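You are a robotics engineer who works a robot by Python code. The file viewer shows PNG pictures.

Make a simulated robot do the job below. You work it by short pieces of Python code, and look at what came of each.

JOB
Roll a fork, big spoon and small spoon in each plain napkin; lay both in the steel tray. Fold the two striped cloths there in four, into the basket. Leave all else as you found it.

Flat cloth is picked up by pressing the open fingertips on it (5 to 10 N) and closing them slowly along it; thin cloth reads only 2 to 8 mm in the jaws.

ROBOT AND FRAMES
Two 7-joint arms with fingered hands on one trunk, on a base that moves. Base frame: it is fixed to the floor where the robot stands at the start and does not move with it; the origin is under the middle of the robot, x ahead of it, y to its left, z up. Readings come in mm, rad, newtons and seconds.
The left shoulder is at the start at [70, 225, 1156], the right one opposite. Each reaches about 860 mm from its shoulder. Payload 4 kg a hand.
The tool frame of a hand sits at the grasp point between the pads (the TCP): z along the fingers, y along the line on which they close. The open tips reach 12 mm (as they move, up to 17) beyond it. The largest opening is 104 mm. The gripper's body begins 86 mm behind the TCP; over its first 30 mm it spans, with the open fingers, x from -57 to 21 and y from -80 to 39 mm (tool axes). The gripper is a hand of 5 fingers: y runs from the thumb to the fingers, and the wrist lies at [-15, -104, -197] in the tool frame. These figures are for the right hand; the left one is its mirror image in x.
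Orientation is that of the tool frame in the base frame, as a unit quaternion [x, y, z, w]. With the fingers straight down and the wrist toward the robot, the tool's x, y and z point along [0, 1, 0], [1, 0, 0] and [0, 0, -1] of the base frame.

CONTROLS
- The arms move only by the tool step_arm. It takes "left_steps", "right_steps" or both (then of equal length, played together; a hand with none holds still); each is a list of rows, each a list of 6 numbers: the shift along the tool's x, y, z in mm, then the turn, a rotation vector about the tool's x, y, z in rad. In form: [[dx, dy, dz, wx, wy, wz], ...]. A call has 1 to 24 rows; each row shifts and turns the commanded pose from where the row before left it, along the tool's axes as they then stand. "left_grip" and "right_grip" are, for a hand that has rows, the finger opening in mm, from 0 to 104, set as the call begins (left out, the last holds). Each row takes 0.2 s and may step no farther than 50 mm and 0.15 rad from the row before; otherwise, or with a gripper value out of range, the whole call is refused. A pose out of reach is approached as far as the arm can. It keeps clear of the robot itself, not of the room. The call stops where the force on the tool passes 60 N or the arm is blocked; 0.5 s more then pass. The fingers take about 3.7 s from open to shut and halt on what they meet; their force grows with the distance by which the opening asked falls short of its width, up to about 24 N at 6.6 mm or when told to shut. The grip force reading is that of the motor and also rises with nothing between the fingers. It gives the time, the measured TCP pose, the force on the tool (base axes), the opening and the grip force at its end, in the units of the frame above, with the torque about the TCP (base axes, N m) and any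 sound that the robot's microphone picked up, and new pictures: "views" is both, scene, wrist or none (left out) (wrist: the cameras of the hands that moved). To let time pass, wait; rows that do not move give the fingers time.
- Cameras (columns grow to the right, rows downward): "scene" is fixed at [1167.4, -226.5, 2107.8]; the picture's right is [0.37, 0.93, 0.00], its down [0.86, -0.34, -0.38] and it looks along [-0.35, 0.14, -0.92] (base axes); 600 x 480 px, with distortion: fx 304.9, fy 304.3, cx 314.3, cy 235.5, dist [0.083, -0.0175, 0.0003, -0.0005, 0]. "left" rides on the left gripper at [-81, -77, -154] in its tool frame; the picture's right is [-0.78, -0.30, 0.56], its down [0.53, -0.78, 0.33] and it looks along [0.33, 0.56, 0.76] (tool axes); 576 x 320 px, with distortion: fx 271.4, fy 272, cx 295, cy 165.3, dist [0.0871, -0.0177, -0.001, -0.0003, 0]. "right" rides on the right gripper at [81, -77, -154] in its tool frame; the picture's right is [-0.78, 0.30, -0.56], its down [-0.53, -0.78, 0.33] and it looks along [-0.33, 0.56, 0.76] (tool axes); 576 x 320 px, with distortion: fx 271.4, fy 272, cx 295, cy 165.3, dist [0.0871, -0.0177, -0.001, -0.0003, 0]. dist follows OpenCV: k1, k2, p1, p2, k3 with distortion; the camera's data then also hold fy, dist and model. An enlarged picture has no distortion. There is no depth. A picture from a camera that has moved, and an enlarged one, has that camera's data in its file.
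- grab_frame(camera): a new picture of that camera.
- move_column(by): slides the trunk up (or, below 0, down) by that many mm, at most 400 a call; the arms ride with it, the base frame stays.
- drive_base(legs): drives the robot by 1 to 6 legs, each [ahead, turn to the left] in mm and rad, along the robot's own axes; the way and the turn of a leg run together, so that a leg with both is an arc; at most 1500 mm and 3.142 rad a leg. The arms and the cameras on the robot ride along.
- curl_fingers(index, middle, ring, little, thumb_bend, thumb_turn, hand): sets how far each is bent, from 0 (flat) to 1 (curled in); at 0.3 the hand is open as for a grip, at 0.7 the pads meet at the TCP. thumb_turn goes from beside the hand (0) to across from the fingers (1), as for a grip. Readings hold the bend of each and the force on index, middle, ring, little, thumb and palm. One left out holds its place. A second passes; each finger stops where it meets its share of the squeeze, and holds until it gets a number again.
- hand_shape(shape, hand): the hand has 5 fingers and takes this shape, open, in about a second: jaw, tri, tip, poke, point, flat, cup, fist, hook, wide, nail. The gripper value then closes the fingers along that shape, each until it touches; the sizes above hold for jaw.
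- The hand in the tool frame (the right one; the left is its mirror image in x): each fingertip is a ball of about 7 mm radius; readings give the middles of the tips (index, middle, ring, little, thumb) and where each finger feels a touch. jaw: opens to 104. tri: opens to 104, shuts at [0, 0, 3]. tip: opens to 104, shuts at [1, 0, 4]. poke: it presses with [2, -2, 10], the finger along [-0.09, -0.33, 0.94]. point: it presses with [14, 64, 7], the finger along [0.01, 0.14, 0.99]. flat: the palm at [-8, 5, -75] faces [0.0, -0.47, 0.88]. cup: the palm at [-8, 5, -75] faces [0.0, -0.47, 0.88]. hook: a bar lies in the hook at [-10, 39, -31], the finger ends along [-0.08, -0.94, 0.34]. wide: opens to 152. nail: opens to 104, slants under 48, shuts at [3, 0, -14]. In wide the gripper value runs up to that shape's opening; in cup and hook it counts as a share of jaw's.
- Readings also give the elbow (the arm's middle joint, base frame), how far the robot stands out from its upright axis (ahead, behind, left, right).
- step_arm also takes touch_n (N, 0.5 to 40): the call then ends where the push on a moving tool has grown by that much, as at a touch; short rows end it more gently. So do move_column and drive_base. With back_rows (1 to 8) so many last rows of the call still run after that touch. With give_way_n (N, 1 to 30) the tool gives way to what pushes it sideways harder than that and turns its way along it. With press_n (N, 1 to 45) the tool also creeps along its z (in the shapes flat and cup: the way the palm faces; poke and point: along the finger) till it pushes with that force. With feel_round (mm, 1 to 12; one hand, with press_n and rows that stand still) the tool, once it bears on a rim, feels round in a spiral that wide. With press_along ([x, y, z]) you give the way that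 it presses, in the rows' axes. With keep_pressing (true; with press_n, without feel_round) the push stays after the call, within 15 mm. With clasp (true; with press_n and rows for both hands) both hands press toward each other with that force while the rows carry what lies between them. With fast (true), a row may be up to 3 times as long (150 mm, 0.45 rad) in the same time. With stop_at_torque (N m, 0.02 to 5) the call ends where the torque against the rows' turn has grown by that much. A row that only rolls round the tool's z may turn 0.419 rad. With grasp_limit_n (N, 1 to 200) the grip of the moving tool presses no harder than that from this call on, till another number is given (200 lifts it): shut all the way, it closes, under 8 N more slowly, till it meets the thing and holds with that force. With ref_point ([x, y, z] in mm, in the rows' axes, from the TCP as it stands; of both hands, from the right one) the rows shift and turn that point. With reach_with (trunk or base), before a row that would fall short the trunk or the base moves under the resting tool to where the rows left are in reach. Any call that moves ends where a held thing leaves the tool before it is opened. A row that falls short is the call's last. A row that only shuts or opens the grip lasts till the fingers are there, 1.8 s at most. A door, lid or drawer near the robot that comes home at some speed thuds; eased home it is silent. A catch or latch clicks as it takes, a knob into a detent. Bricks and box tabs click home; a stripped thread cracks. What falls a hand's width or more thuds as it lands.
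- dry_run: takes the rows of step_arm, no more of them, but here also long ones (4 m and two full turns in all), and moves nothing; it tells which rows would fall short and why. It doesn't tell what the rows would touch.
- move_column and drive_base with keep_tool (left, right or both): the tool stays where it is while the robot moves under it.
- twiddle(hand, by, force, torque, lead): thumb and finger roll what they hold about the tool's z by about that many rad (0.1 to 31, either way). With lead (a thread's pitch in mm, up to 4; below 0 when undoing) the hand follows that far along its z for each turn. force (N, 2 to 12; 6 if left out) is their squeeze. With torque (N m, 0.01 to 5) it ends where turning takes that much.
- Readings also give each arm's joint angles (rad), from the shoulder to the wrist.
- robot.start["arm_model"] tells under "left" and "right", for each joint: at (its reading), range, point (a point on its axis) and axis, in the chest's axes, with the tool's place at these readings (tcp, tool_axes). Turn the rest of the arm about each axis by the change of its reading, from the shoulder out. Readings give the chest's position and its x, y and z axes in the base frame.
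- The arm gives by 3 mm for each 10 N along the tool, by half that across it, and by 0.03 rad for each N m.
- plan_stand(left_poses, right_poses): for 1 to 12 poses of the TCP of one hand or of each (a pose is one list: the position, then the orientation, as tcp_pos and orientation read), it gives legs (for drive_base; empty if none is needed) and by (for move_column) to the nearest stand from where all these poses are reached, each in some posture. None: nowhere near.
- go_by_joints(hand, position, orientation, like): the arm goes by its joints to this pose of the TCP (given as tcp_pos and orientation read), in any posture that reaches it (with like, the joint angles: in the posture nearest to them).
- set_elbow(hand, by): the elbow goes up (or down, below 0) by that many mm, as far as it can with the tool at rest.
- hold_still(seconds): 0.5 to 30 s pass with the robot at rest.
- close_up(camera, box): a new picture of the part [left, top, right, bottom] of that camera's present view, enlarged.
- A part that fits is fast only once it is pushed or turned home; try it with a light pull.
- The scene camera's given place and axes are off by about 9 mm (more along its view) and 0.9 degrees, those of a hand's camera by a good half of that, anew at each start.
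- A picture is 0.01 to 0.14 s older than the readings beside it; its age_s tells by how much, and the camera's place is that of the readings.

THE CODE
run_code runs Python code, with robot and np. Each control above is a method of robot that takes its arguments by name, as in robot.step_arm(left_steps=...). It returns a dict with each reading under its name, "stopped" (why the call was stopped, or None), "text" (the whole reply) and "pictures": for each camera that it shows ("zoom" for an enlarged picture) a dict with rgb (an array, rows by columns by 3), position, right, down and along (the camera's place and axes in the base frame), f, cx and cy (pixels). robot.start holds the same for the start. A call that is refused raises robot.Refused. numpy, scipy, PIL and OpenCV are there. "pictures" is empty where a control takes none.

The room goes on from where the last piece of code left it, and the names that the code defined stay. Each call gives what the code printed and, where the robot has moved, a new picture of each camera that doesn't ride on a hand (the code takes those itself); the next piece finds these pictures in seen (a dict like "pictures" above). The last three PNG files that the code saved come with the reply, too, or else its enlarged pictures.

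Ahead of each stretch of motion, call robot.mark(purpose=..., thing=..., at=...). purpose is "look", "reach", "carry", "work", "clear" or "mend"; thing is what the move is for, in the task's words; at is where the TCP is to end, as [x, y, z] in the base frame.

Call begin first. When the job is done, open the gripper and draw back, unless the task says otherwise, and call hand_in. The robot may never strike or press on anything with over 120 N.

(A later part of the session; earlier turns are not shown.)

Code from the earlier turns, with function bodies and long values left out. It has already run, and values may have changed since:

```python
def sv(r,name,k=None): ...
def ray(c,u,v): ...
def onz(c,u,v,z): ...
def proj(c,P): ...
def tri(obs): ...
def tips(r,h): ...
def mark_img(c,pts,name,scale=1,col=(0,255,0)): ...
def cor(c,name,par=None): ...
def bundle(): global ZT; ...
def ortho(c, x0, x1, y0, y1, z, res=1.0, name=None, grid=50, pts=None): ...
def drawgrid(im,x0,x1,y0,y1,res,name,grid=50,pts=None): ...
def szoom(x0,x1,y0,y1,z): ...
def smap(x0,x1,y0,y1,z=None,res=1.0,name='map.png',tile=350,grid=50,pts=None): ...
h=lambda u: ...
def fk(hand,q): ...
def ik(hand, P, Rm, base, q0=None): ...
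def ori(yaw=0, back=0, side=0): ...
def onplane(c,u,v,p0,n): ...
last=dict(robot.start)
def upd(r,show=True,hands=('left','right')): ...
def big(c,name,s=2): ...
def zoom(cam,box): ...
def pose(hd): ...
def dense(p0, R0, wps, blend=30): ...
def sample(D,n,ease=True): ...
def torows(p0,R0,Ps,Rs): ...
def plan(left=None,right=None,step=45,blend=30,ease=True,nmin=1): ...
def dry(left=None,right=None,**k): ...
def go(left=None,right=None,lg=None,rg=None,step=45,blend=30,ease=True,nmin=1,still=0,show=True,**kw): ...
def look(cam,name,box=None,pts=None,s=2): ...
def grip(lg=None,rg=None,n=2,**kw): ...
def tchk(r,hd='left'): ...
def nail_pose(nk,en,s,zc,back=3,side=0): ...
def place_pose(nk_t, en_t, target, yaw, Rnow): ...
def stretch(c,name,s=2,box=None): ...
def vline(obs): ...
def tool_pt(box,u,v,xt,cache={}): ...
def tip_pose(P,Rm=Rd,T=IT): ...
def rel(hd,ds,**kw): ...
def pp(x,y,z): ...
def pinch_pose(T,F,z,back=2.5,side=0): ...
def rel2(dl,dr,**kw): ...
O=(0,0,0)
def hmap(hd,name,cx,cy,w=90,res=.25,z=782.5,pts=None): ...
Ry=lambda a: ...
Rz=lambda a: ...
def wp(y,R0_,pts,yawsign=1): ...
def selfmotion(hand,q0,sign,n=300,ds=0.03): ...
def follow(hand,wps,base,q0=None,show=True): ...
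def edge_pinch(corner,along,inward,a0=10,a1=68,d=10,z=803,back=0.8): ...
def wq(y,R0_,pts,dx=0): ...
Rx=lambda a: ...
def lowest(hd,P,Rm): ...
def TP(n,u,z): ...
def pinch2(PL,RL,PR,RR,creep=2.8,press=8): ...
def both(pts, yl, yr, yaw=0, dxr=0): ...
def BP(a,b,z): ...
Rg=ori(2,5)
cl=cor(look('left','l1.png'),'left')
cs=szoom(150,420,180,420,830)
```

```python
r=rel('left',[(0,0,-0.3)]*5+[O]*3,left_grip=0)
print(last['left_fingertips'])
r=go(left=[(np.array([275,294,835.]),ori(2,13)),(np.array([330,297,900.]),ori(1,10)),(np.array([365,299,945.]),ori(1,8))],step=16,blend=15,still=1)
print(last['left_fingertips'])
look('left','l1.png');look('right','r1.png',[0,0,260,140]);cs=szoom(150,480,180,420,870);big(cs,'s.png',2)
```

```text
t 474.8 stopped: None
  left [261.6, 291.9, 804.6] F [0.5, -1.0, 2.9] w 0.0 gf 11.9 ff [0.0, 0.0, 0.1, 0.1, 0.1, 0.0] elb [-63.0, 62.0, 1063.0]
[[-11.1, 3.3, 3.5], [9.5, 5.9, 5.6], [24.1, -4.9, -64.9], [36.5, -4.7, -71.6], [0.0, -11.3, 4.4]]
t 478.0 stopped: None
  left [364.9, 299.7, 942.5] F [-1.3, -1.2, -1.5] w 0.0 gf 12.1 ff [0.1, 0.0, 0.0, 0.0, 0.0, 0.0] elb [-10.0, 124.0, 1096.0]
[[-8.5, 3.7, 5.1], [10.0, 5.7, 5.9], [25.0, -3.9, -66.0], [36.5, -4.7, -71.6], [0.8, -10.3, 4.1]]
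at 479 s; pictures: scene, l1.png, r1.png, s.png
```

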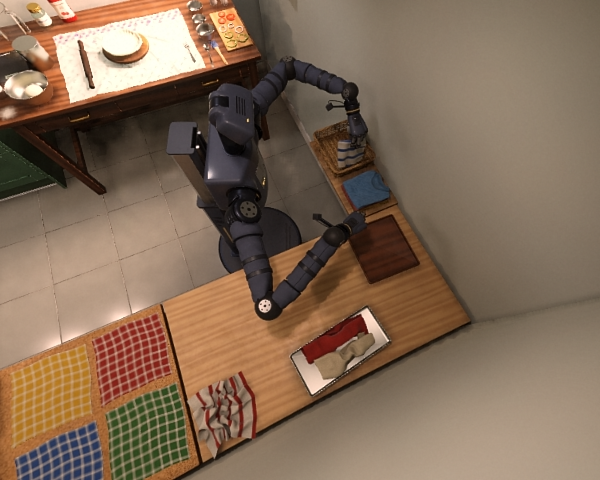

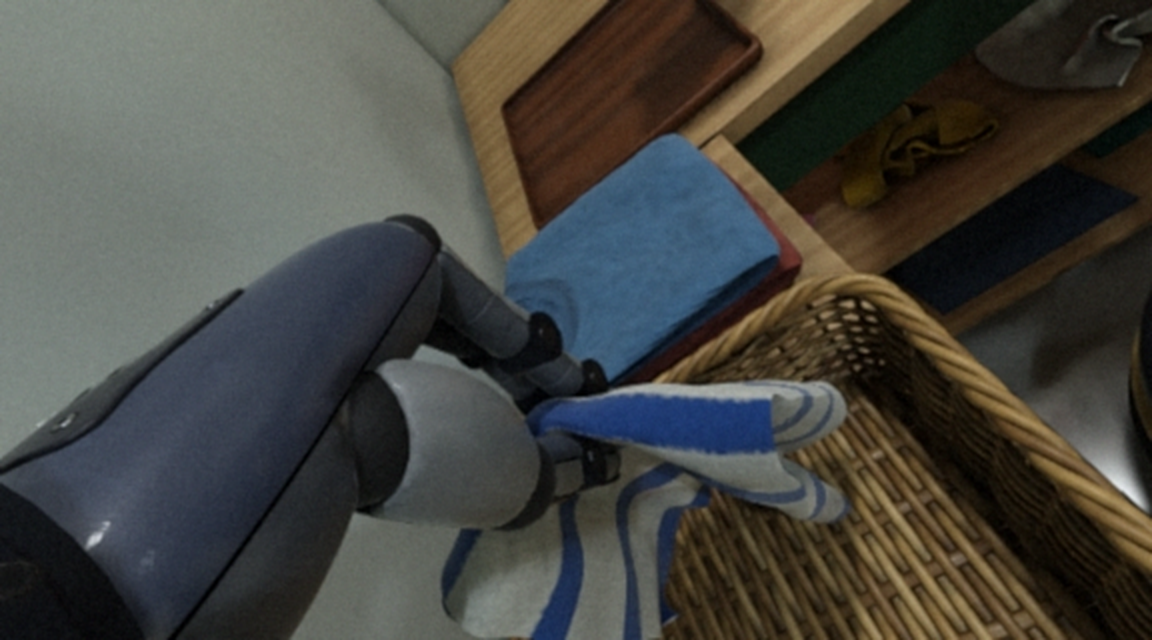

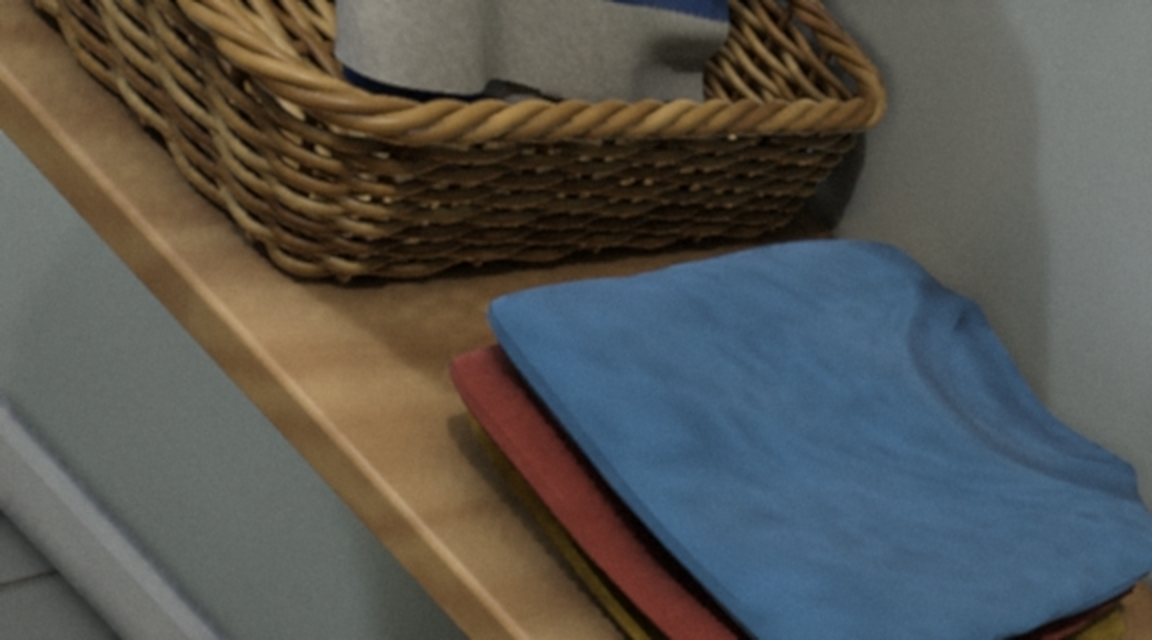

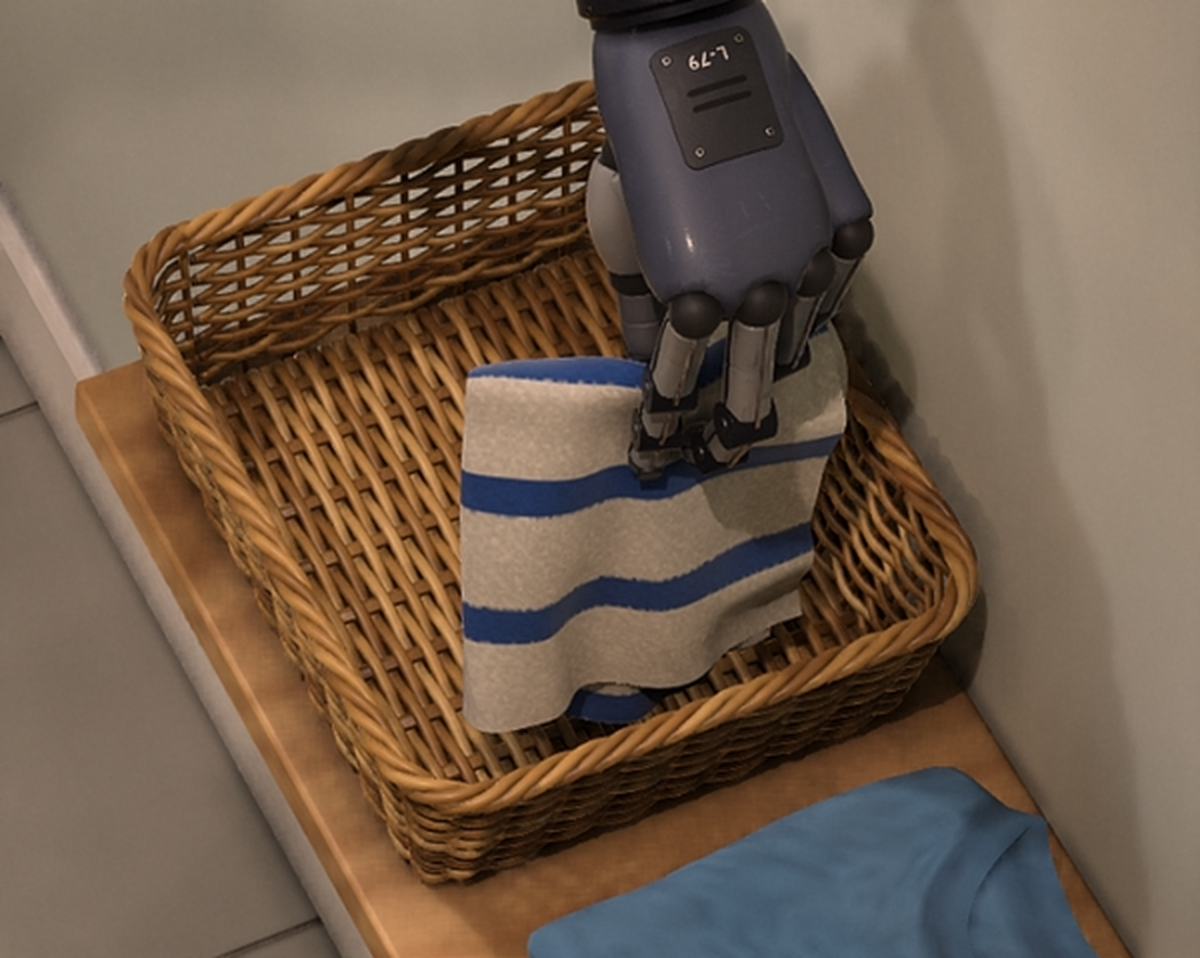

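```python
import inspect
print(pose('left'), pose('right'))
```

```text
(array([364.9, 299.7, 942.5]), array([[-0.012,  0.99 ,  0.138],
       [ 1.   ,  0.013, -0.002],
       [-0.004,  0.138, -0.99 ]])) (array([755.8, 125.4, 989.4]), array([[-0.899, -0.421, -0.116],
       [-0.437,  0.87 ,  0.23 ],
       [ 0.004,  0.257, -0.966]]))
at 479 s; pictures: none, as the robot has not moved
```

```python
c=szoom(150,620,120,480,860);big(c,'a.png',2)
look('left','b.png')
look('right','c.png')
print(last['left_fingertips'], last.get('left_finger forces'), last['left_width'])
```

```text
[[-8.5, 3.7, 5.1], [10.0, 5.7, 5.9], [25.0, -3.9, -66.0], [36.5, -4.7, -71.6], [0.8, -10.3, 4.1]] [0.1, 0.0, 0.0, 0.0, 0.0, 0.0] 0.0
at 479 s; pictures: a.png, b.png, c.png
```

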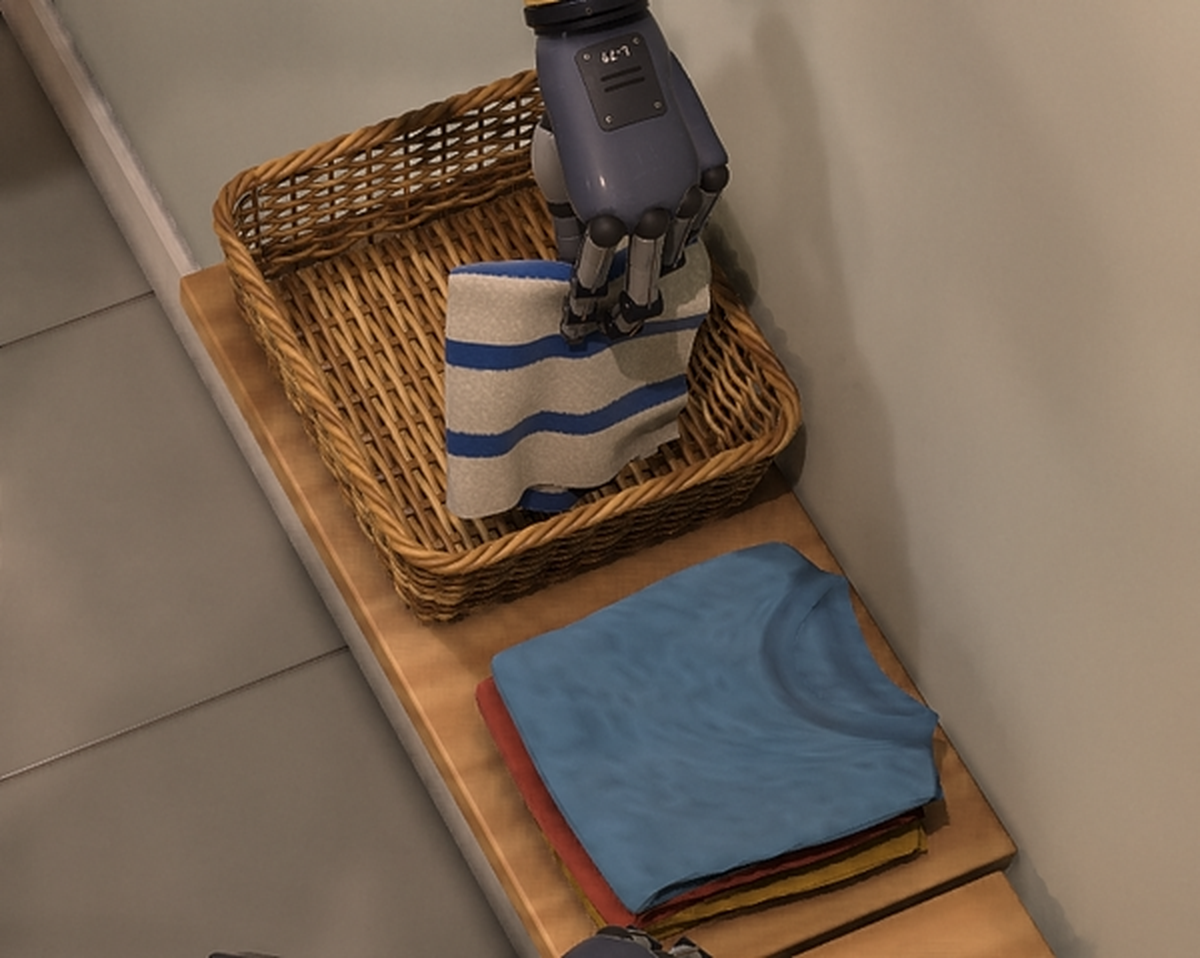

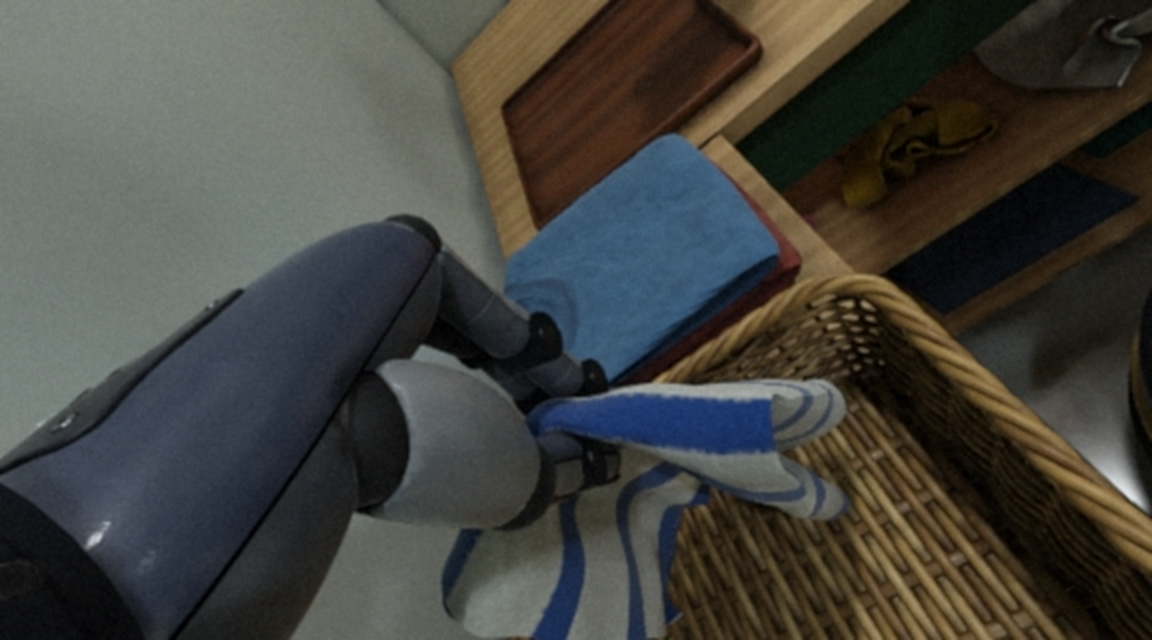

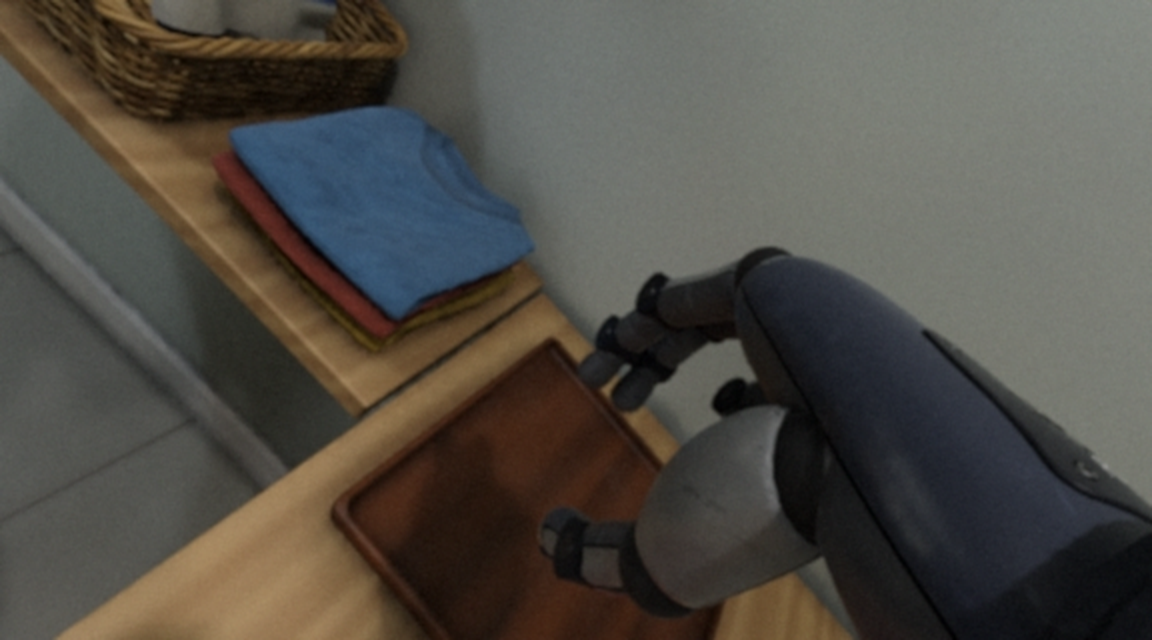

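```python
robot.mark(purpose="mend",thing="blue striped cloth, to lie flat in the basket",at=[float(v) for v in BP(185,2,938)])
W=[(BP(85,3,985),ori(2,8)),(BP(150,2,1000),ori(3.6,6)),(BP(205,2,975),ori(3.6,5)),(BP(200,2,942),ori(3.6,5)),(BP(185,2,936),ori(3.6,5))]
r=dry(left=W,step=25)
go(left=W,step=22,blend=25)
c=szoom(200,670,120,480,860);big(c,'a.png',2)
look('left','b.png')
look('right','c.png')
```

```text
11 rows; every row is in reach
left fingertips at the last pose, as now bent (base frame): [[483.0, 296.0, 931.0], [483.0, 315.0, 931.0], [466.0, 329.0, 1001.0], [464.0, 341.0, 1006.0], [468.0, 305.0, 931.0]]
t 482.4 stopped: None
  left [478.5, 305.4, 935.7] F [0.5, -0.1, -1.3] w 0.0 gf 11.7 ff [0.1, 0.0, 0.0, 0.1, 0.0, 0.1] elb [77.0, 177.0, 1101.0]
at 482 s; pictures: scene, a.png, b.png, c.png
```

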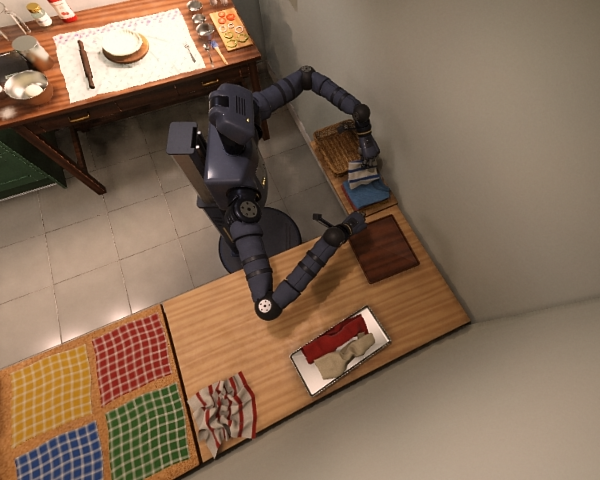

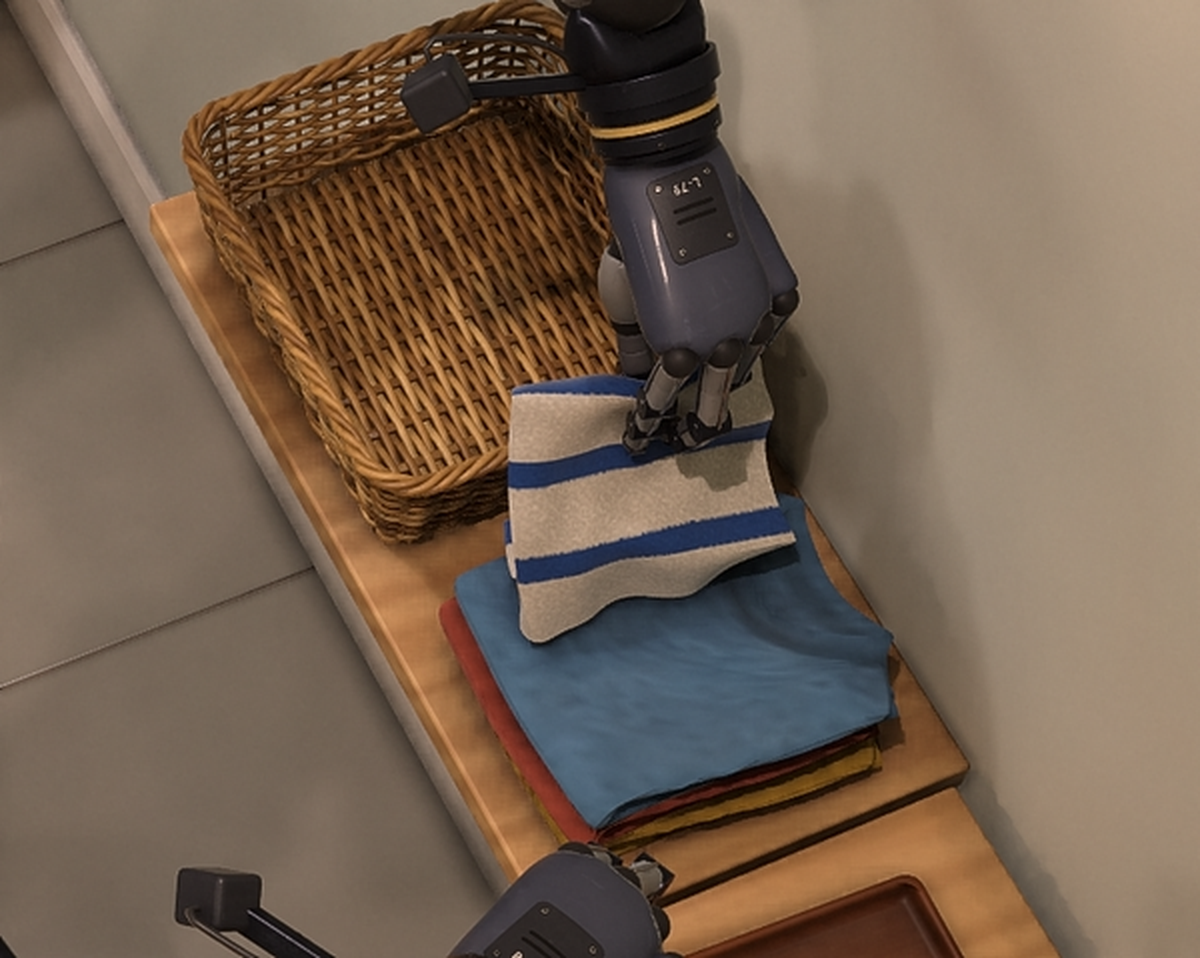

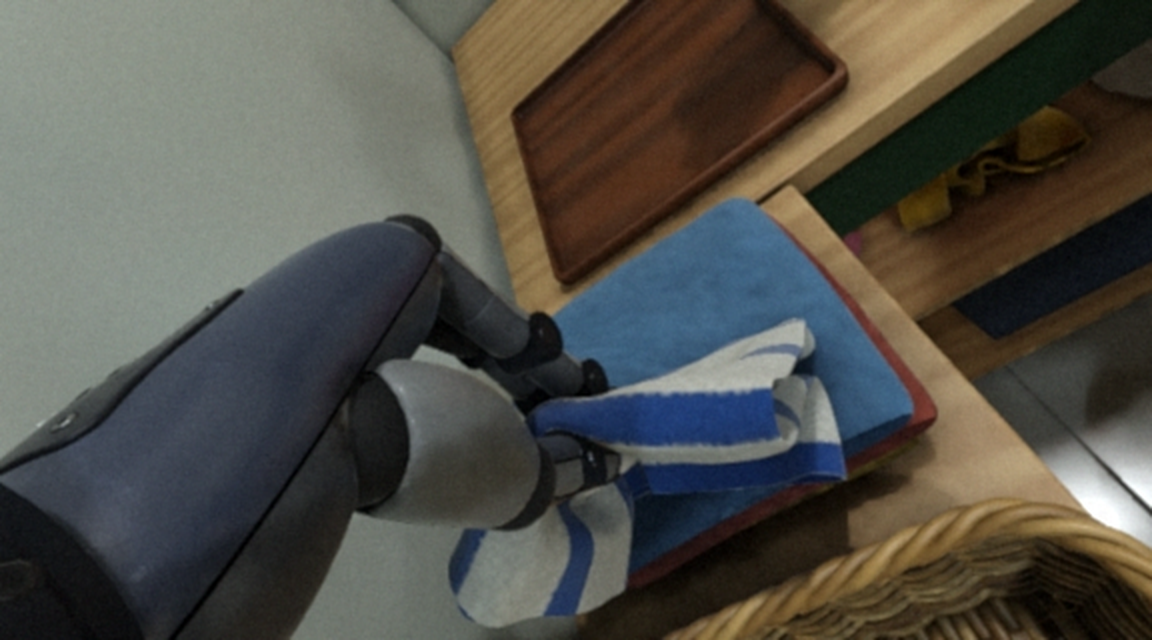

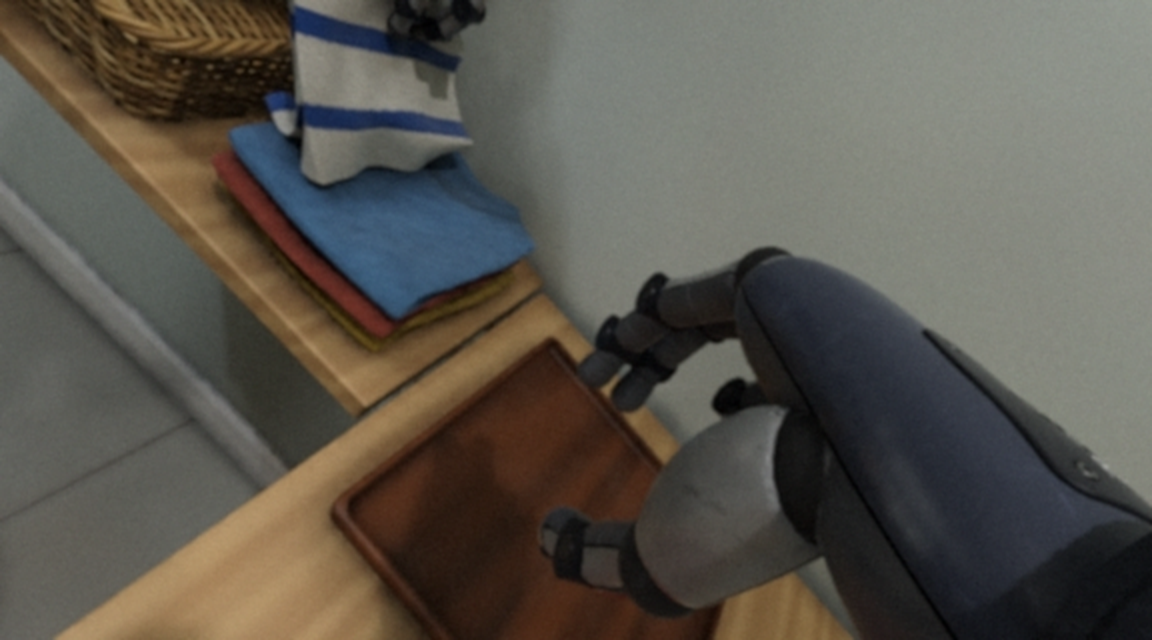

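```python
robot.mark(purpose="mend",thing="blue striped cloth, to lie flat in the basket",at=[float(v) for v in BP(135,2,938)])
W=[(BP(165,2,948),ori(3.6,5)),(BP(148,2,946),ori(3.6,6)),(BP(135,2,938),ori(3.6,7))]
go(left=W,step=12,blend=12)
c=szoom(200,670,120,480,860);big(c,'a.png',2)
look('left','b.png')
look('right','c.png',box=[60,0,300,133])
```

```text
t 484.1 stopped: None
  left [427.0, 302.5, 937.4] F [1.5, 0.5, -0.3] w 0.0 gf 11.5 ff [0.0, 0.0, 0.0, 0.0, 0.1, 0.1] elb [30.0, 154.0, 1100.0]
at 484 s; pictures: scene, a.png, b.png, c.png
```

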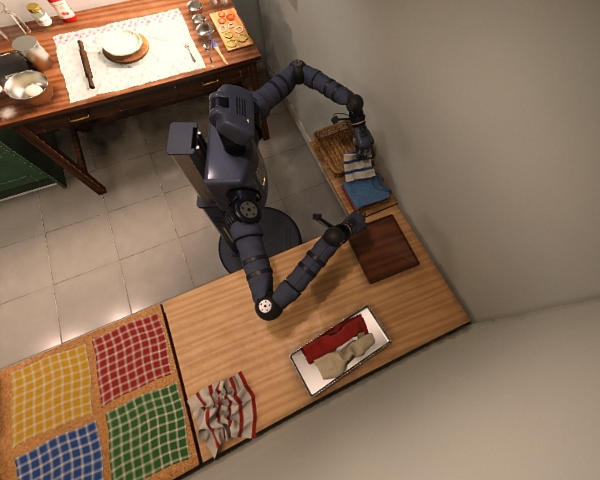

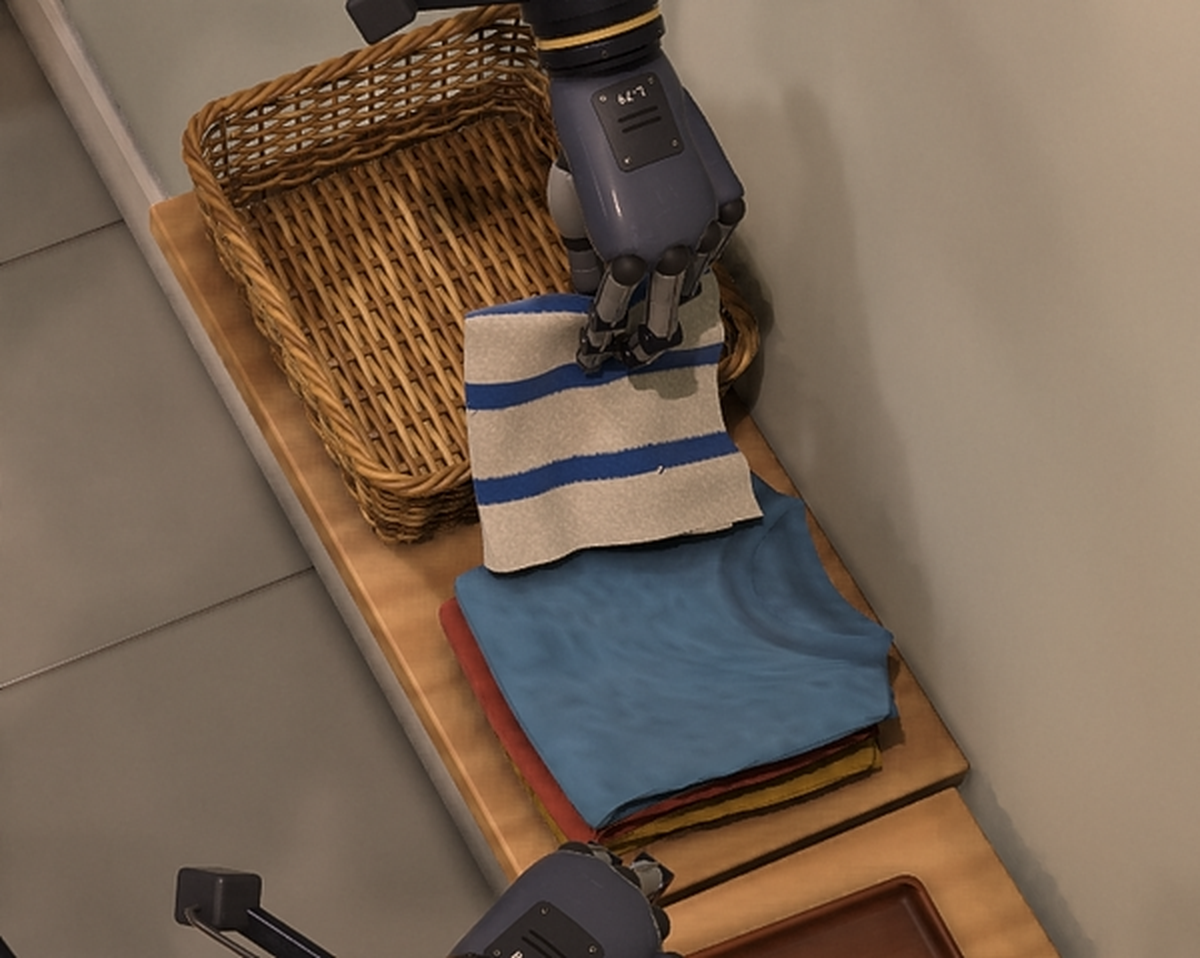

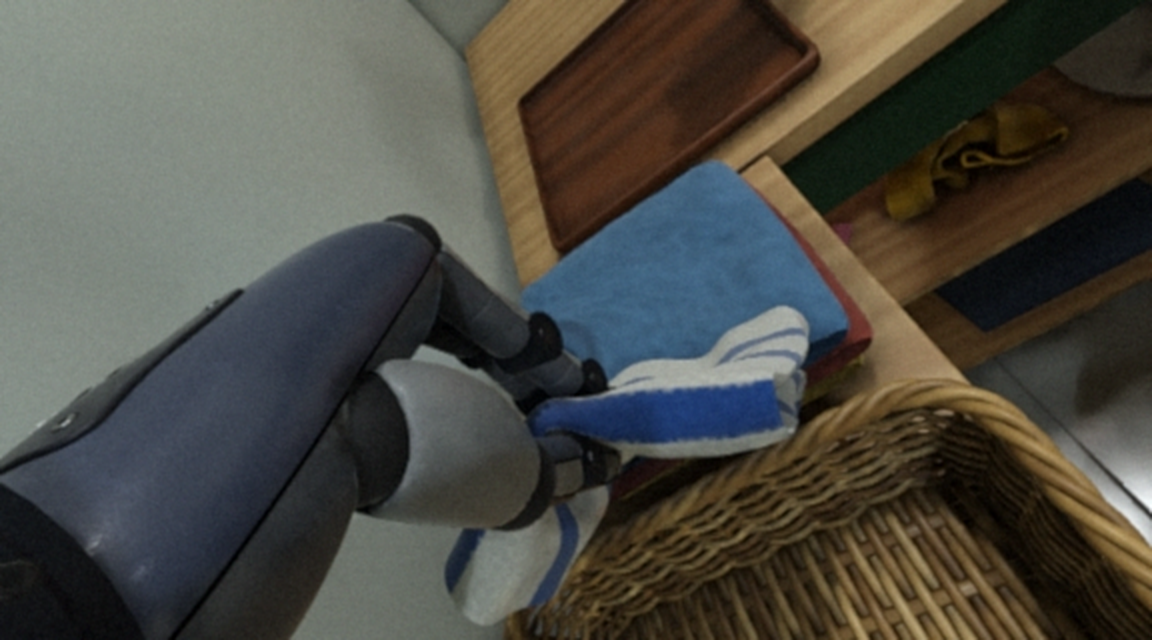

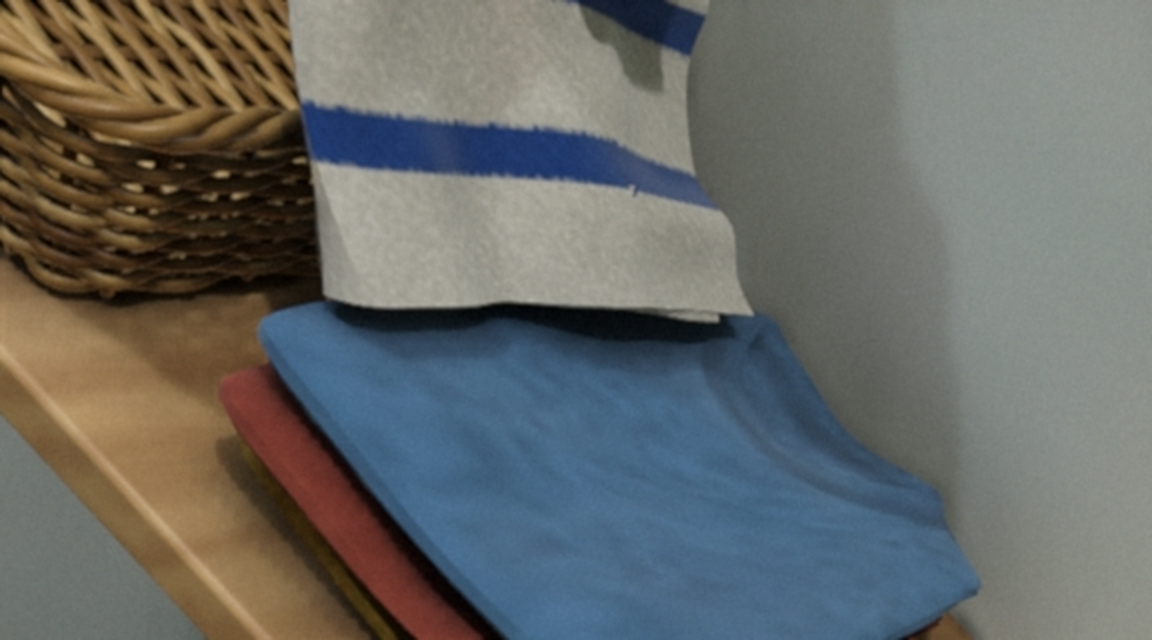

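```python
look('left','b.png',box=[200,140,460,320])
c=szoom(380,520,200,400,850);big(c,'a.png',2)
```

```text
at 484 s; pictures: b.png, a.png
```

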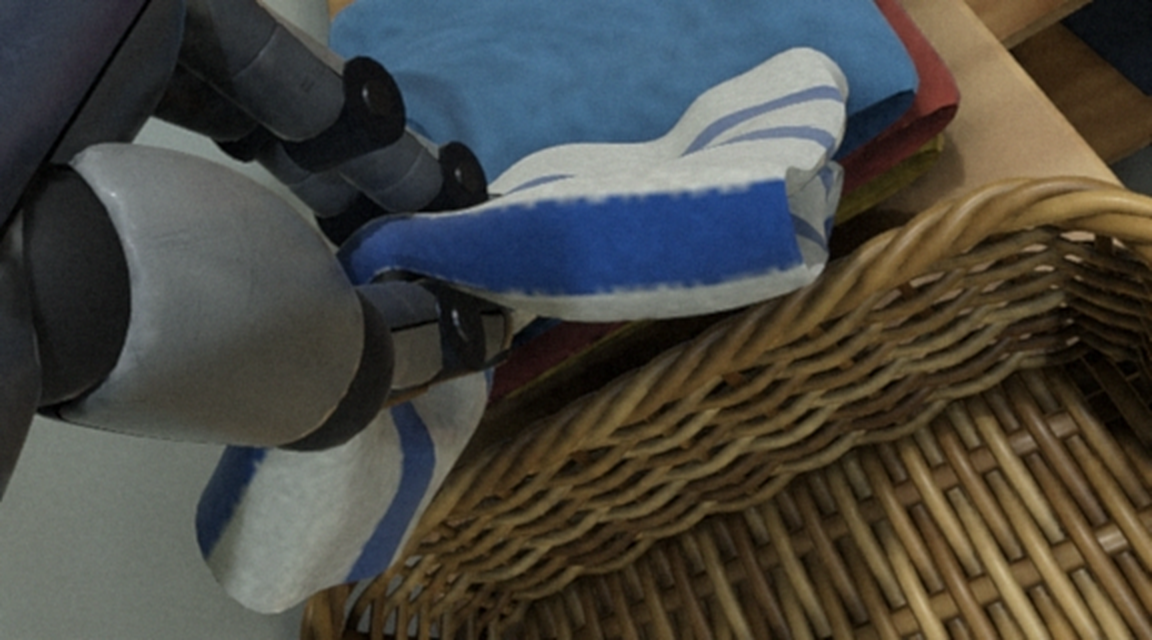

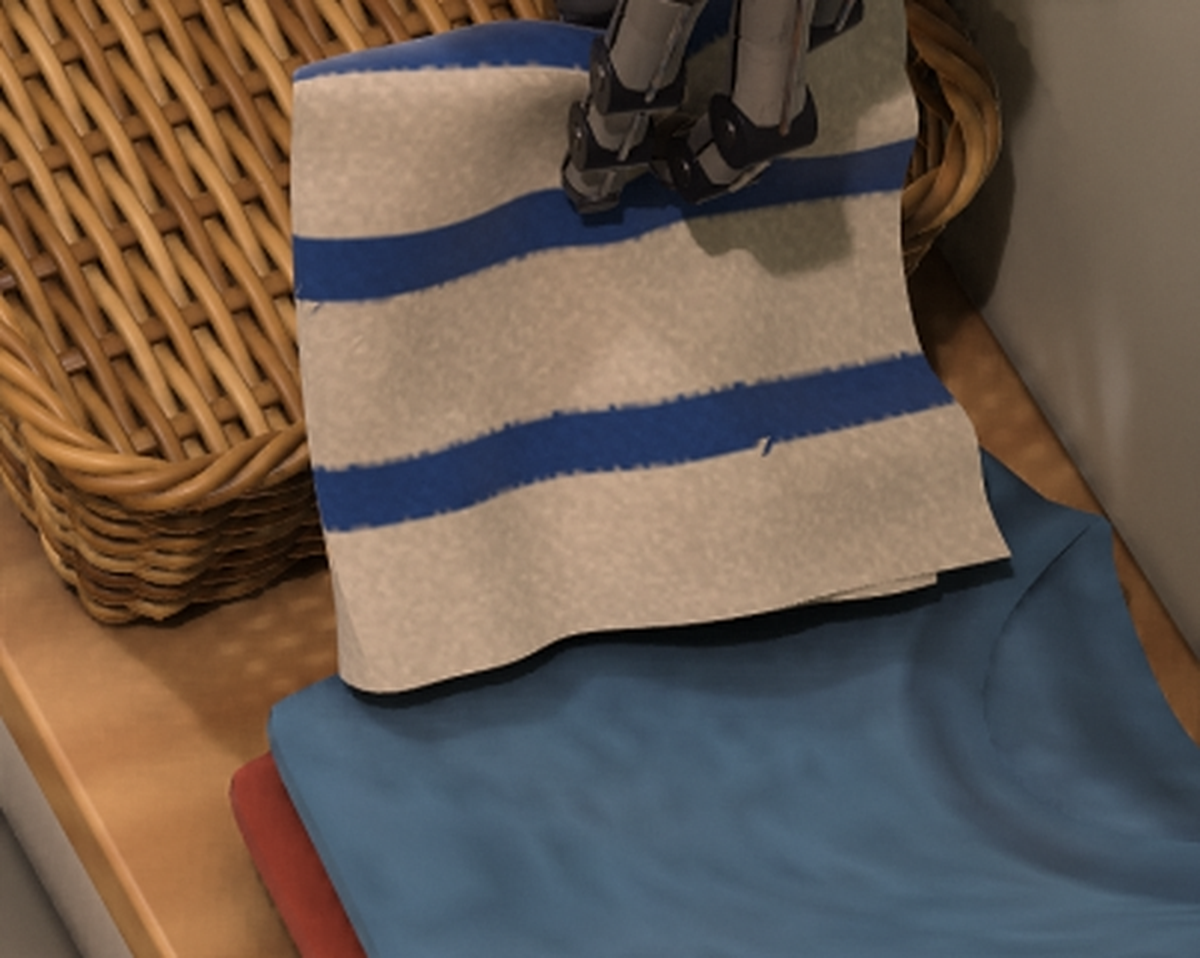

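```python
robot.mark(purpose="mend",thing="blue striped cloth, to lie flat in the basket",at=[float(v) for v in BP(55,2,878)])
W=[(BP(110,2,918),ori(3.6,11)),(BP(82,2,896),ori(3.6,16)),(BP(55,2,880),ori(3.6,21))]
go(left=W,step=12,blend=12)
c=szoom(300,520,200,400,850);big(c,'a.png',2)
look('left','b.png')
look('right','c.png',box=[60,0,300,133])
```

```text
t 486.9 stopped: None
  left [347.4, 297.0, 880.8] F [1.5, -2.0, -1.4] w 0.0 gf 11.9 ff [0.0, 0.0, 0.1, 0.0, 0.1, 0.0] elb [-43.0, 86.0, 1061.0]
at 487 s; pictures: scene, a.png, b.png, c.png
```

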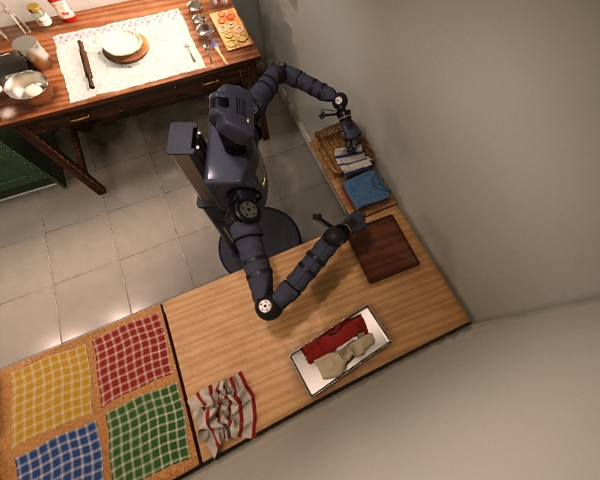

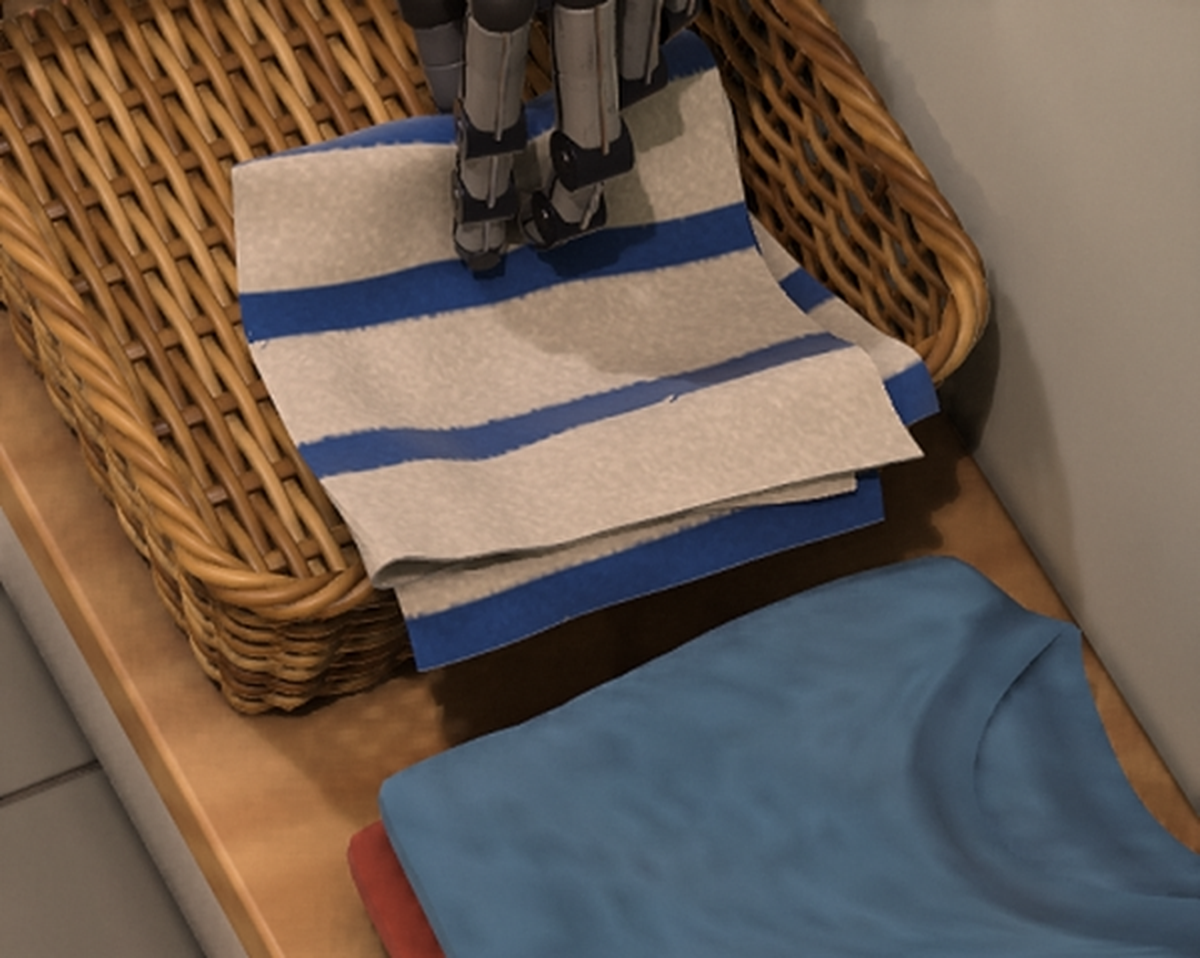

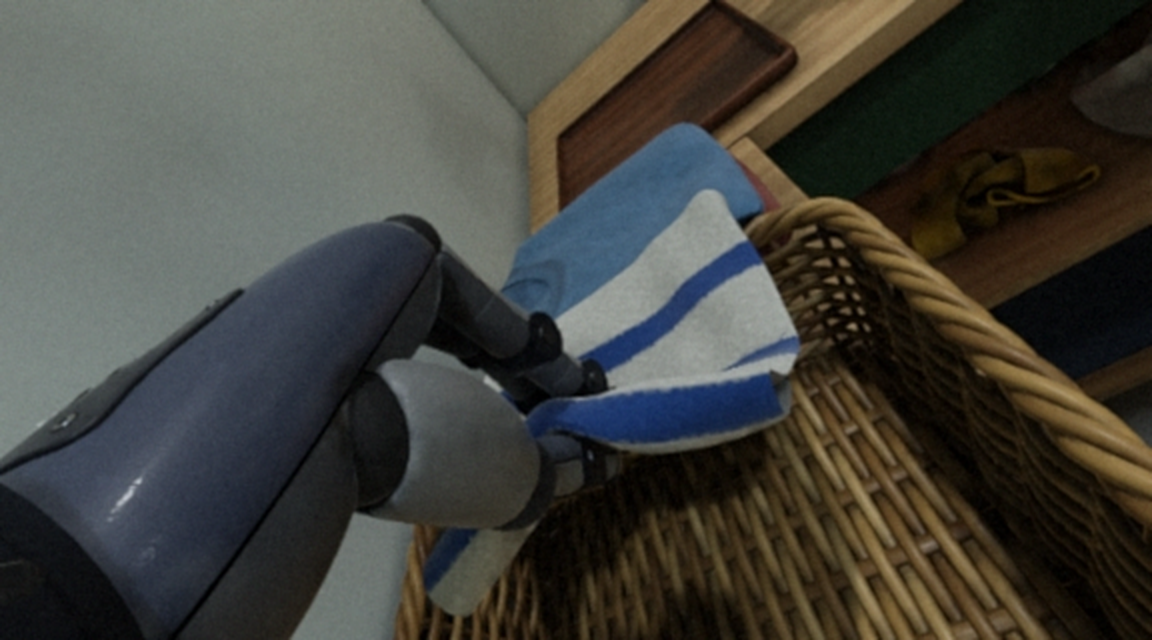

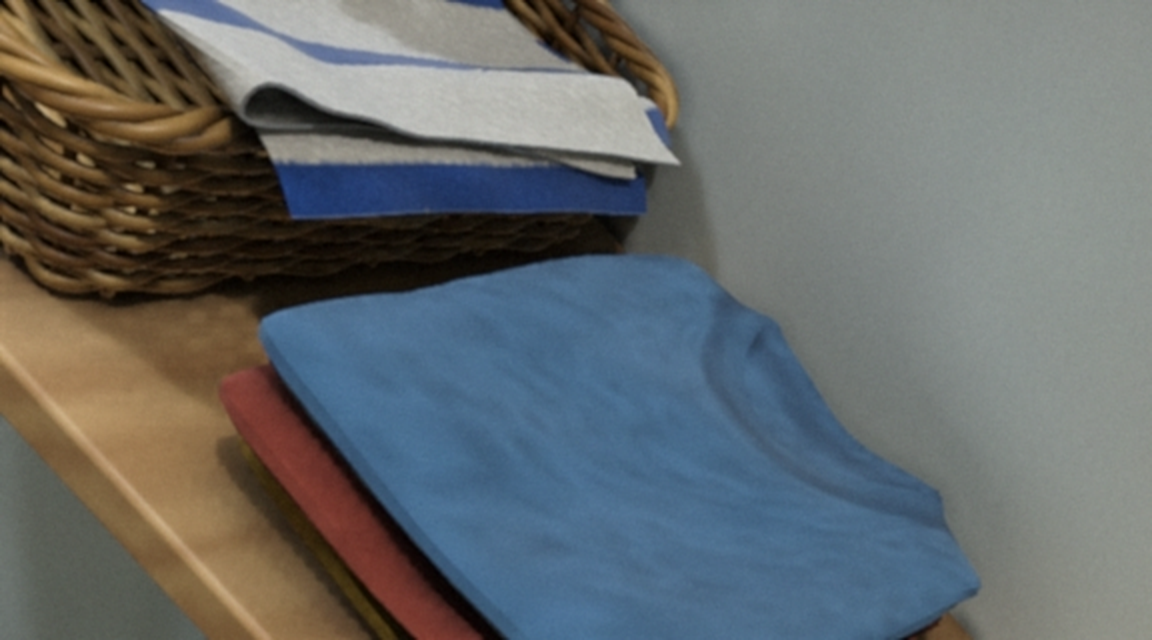

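```python
robot.mark(purpose="mend",thing="blue striped cloth, to lie flat in the basket",at=[float(v) for v in BP(-32,-2,848)])
W=[(BP(25,0,863),ori(3.6,23)),(BP(-5,-2,852),ori(3.6,24)),(BP(-32,-2,848),ori(3.6,24))]
go(left=W,step=12,blend=12)
c=szoom(200,440,190,400,820);big(c,'a.png',2)
look('left','b.png')
```

```text
t 489.3 stopped: None
  left [261.7, 288.3, 846.6] F [0.5, -1.4, -0.2] w 0.0 gf 11.6 ff [0.0, 0.0, 0.1, 0.0, 0.0, 0.1] elb [-77.0, 41.0, 1068.0]
at 489 s; pictures: scene, a.png, b.png
```

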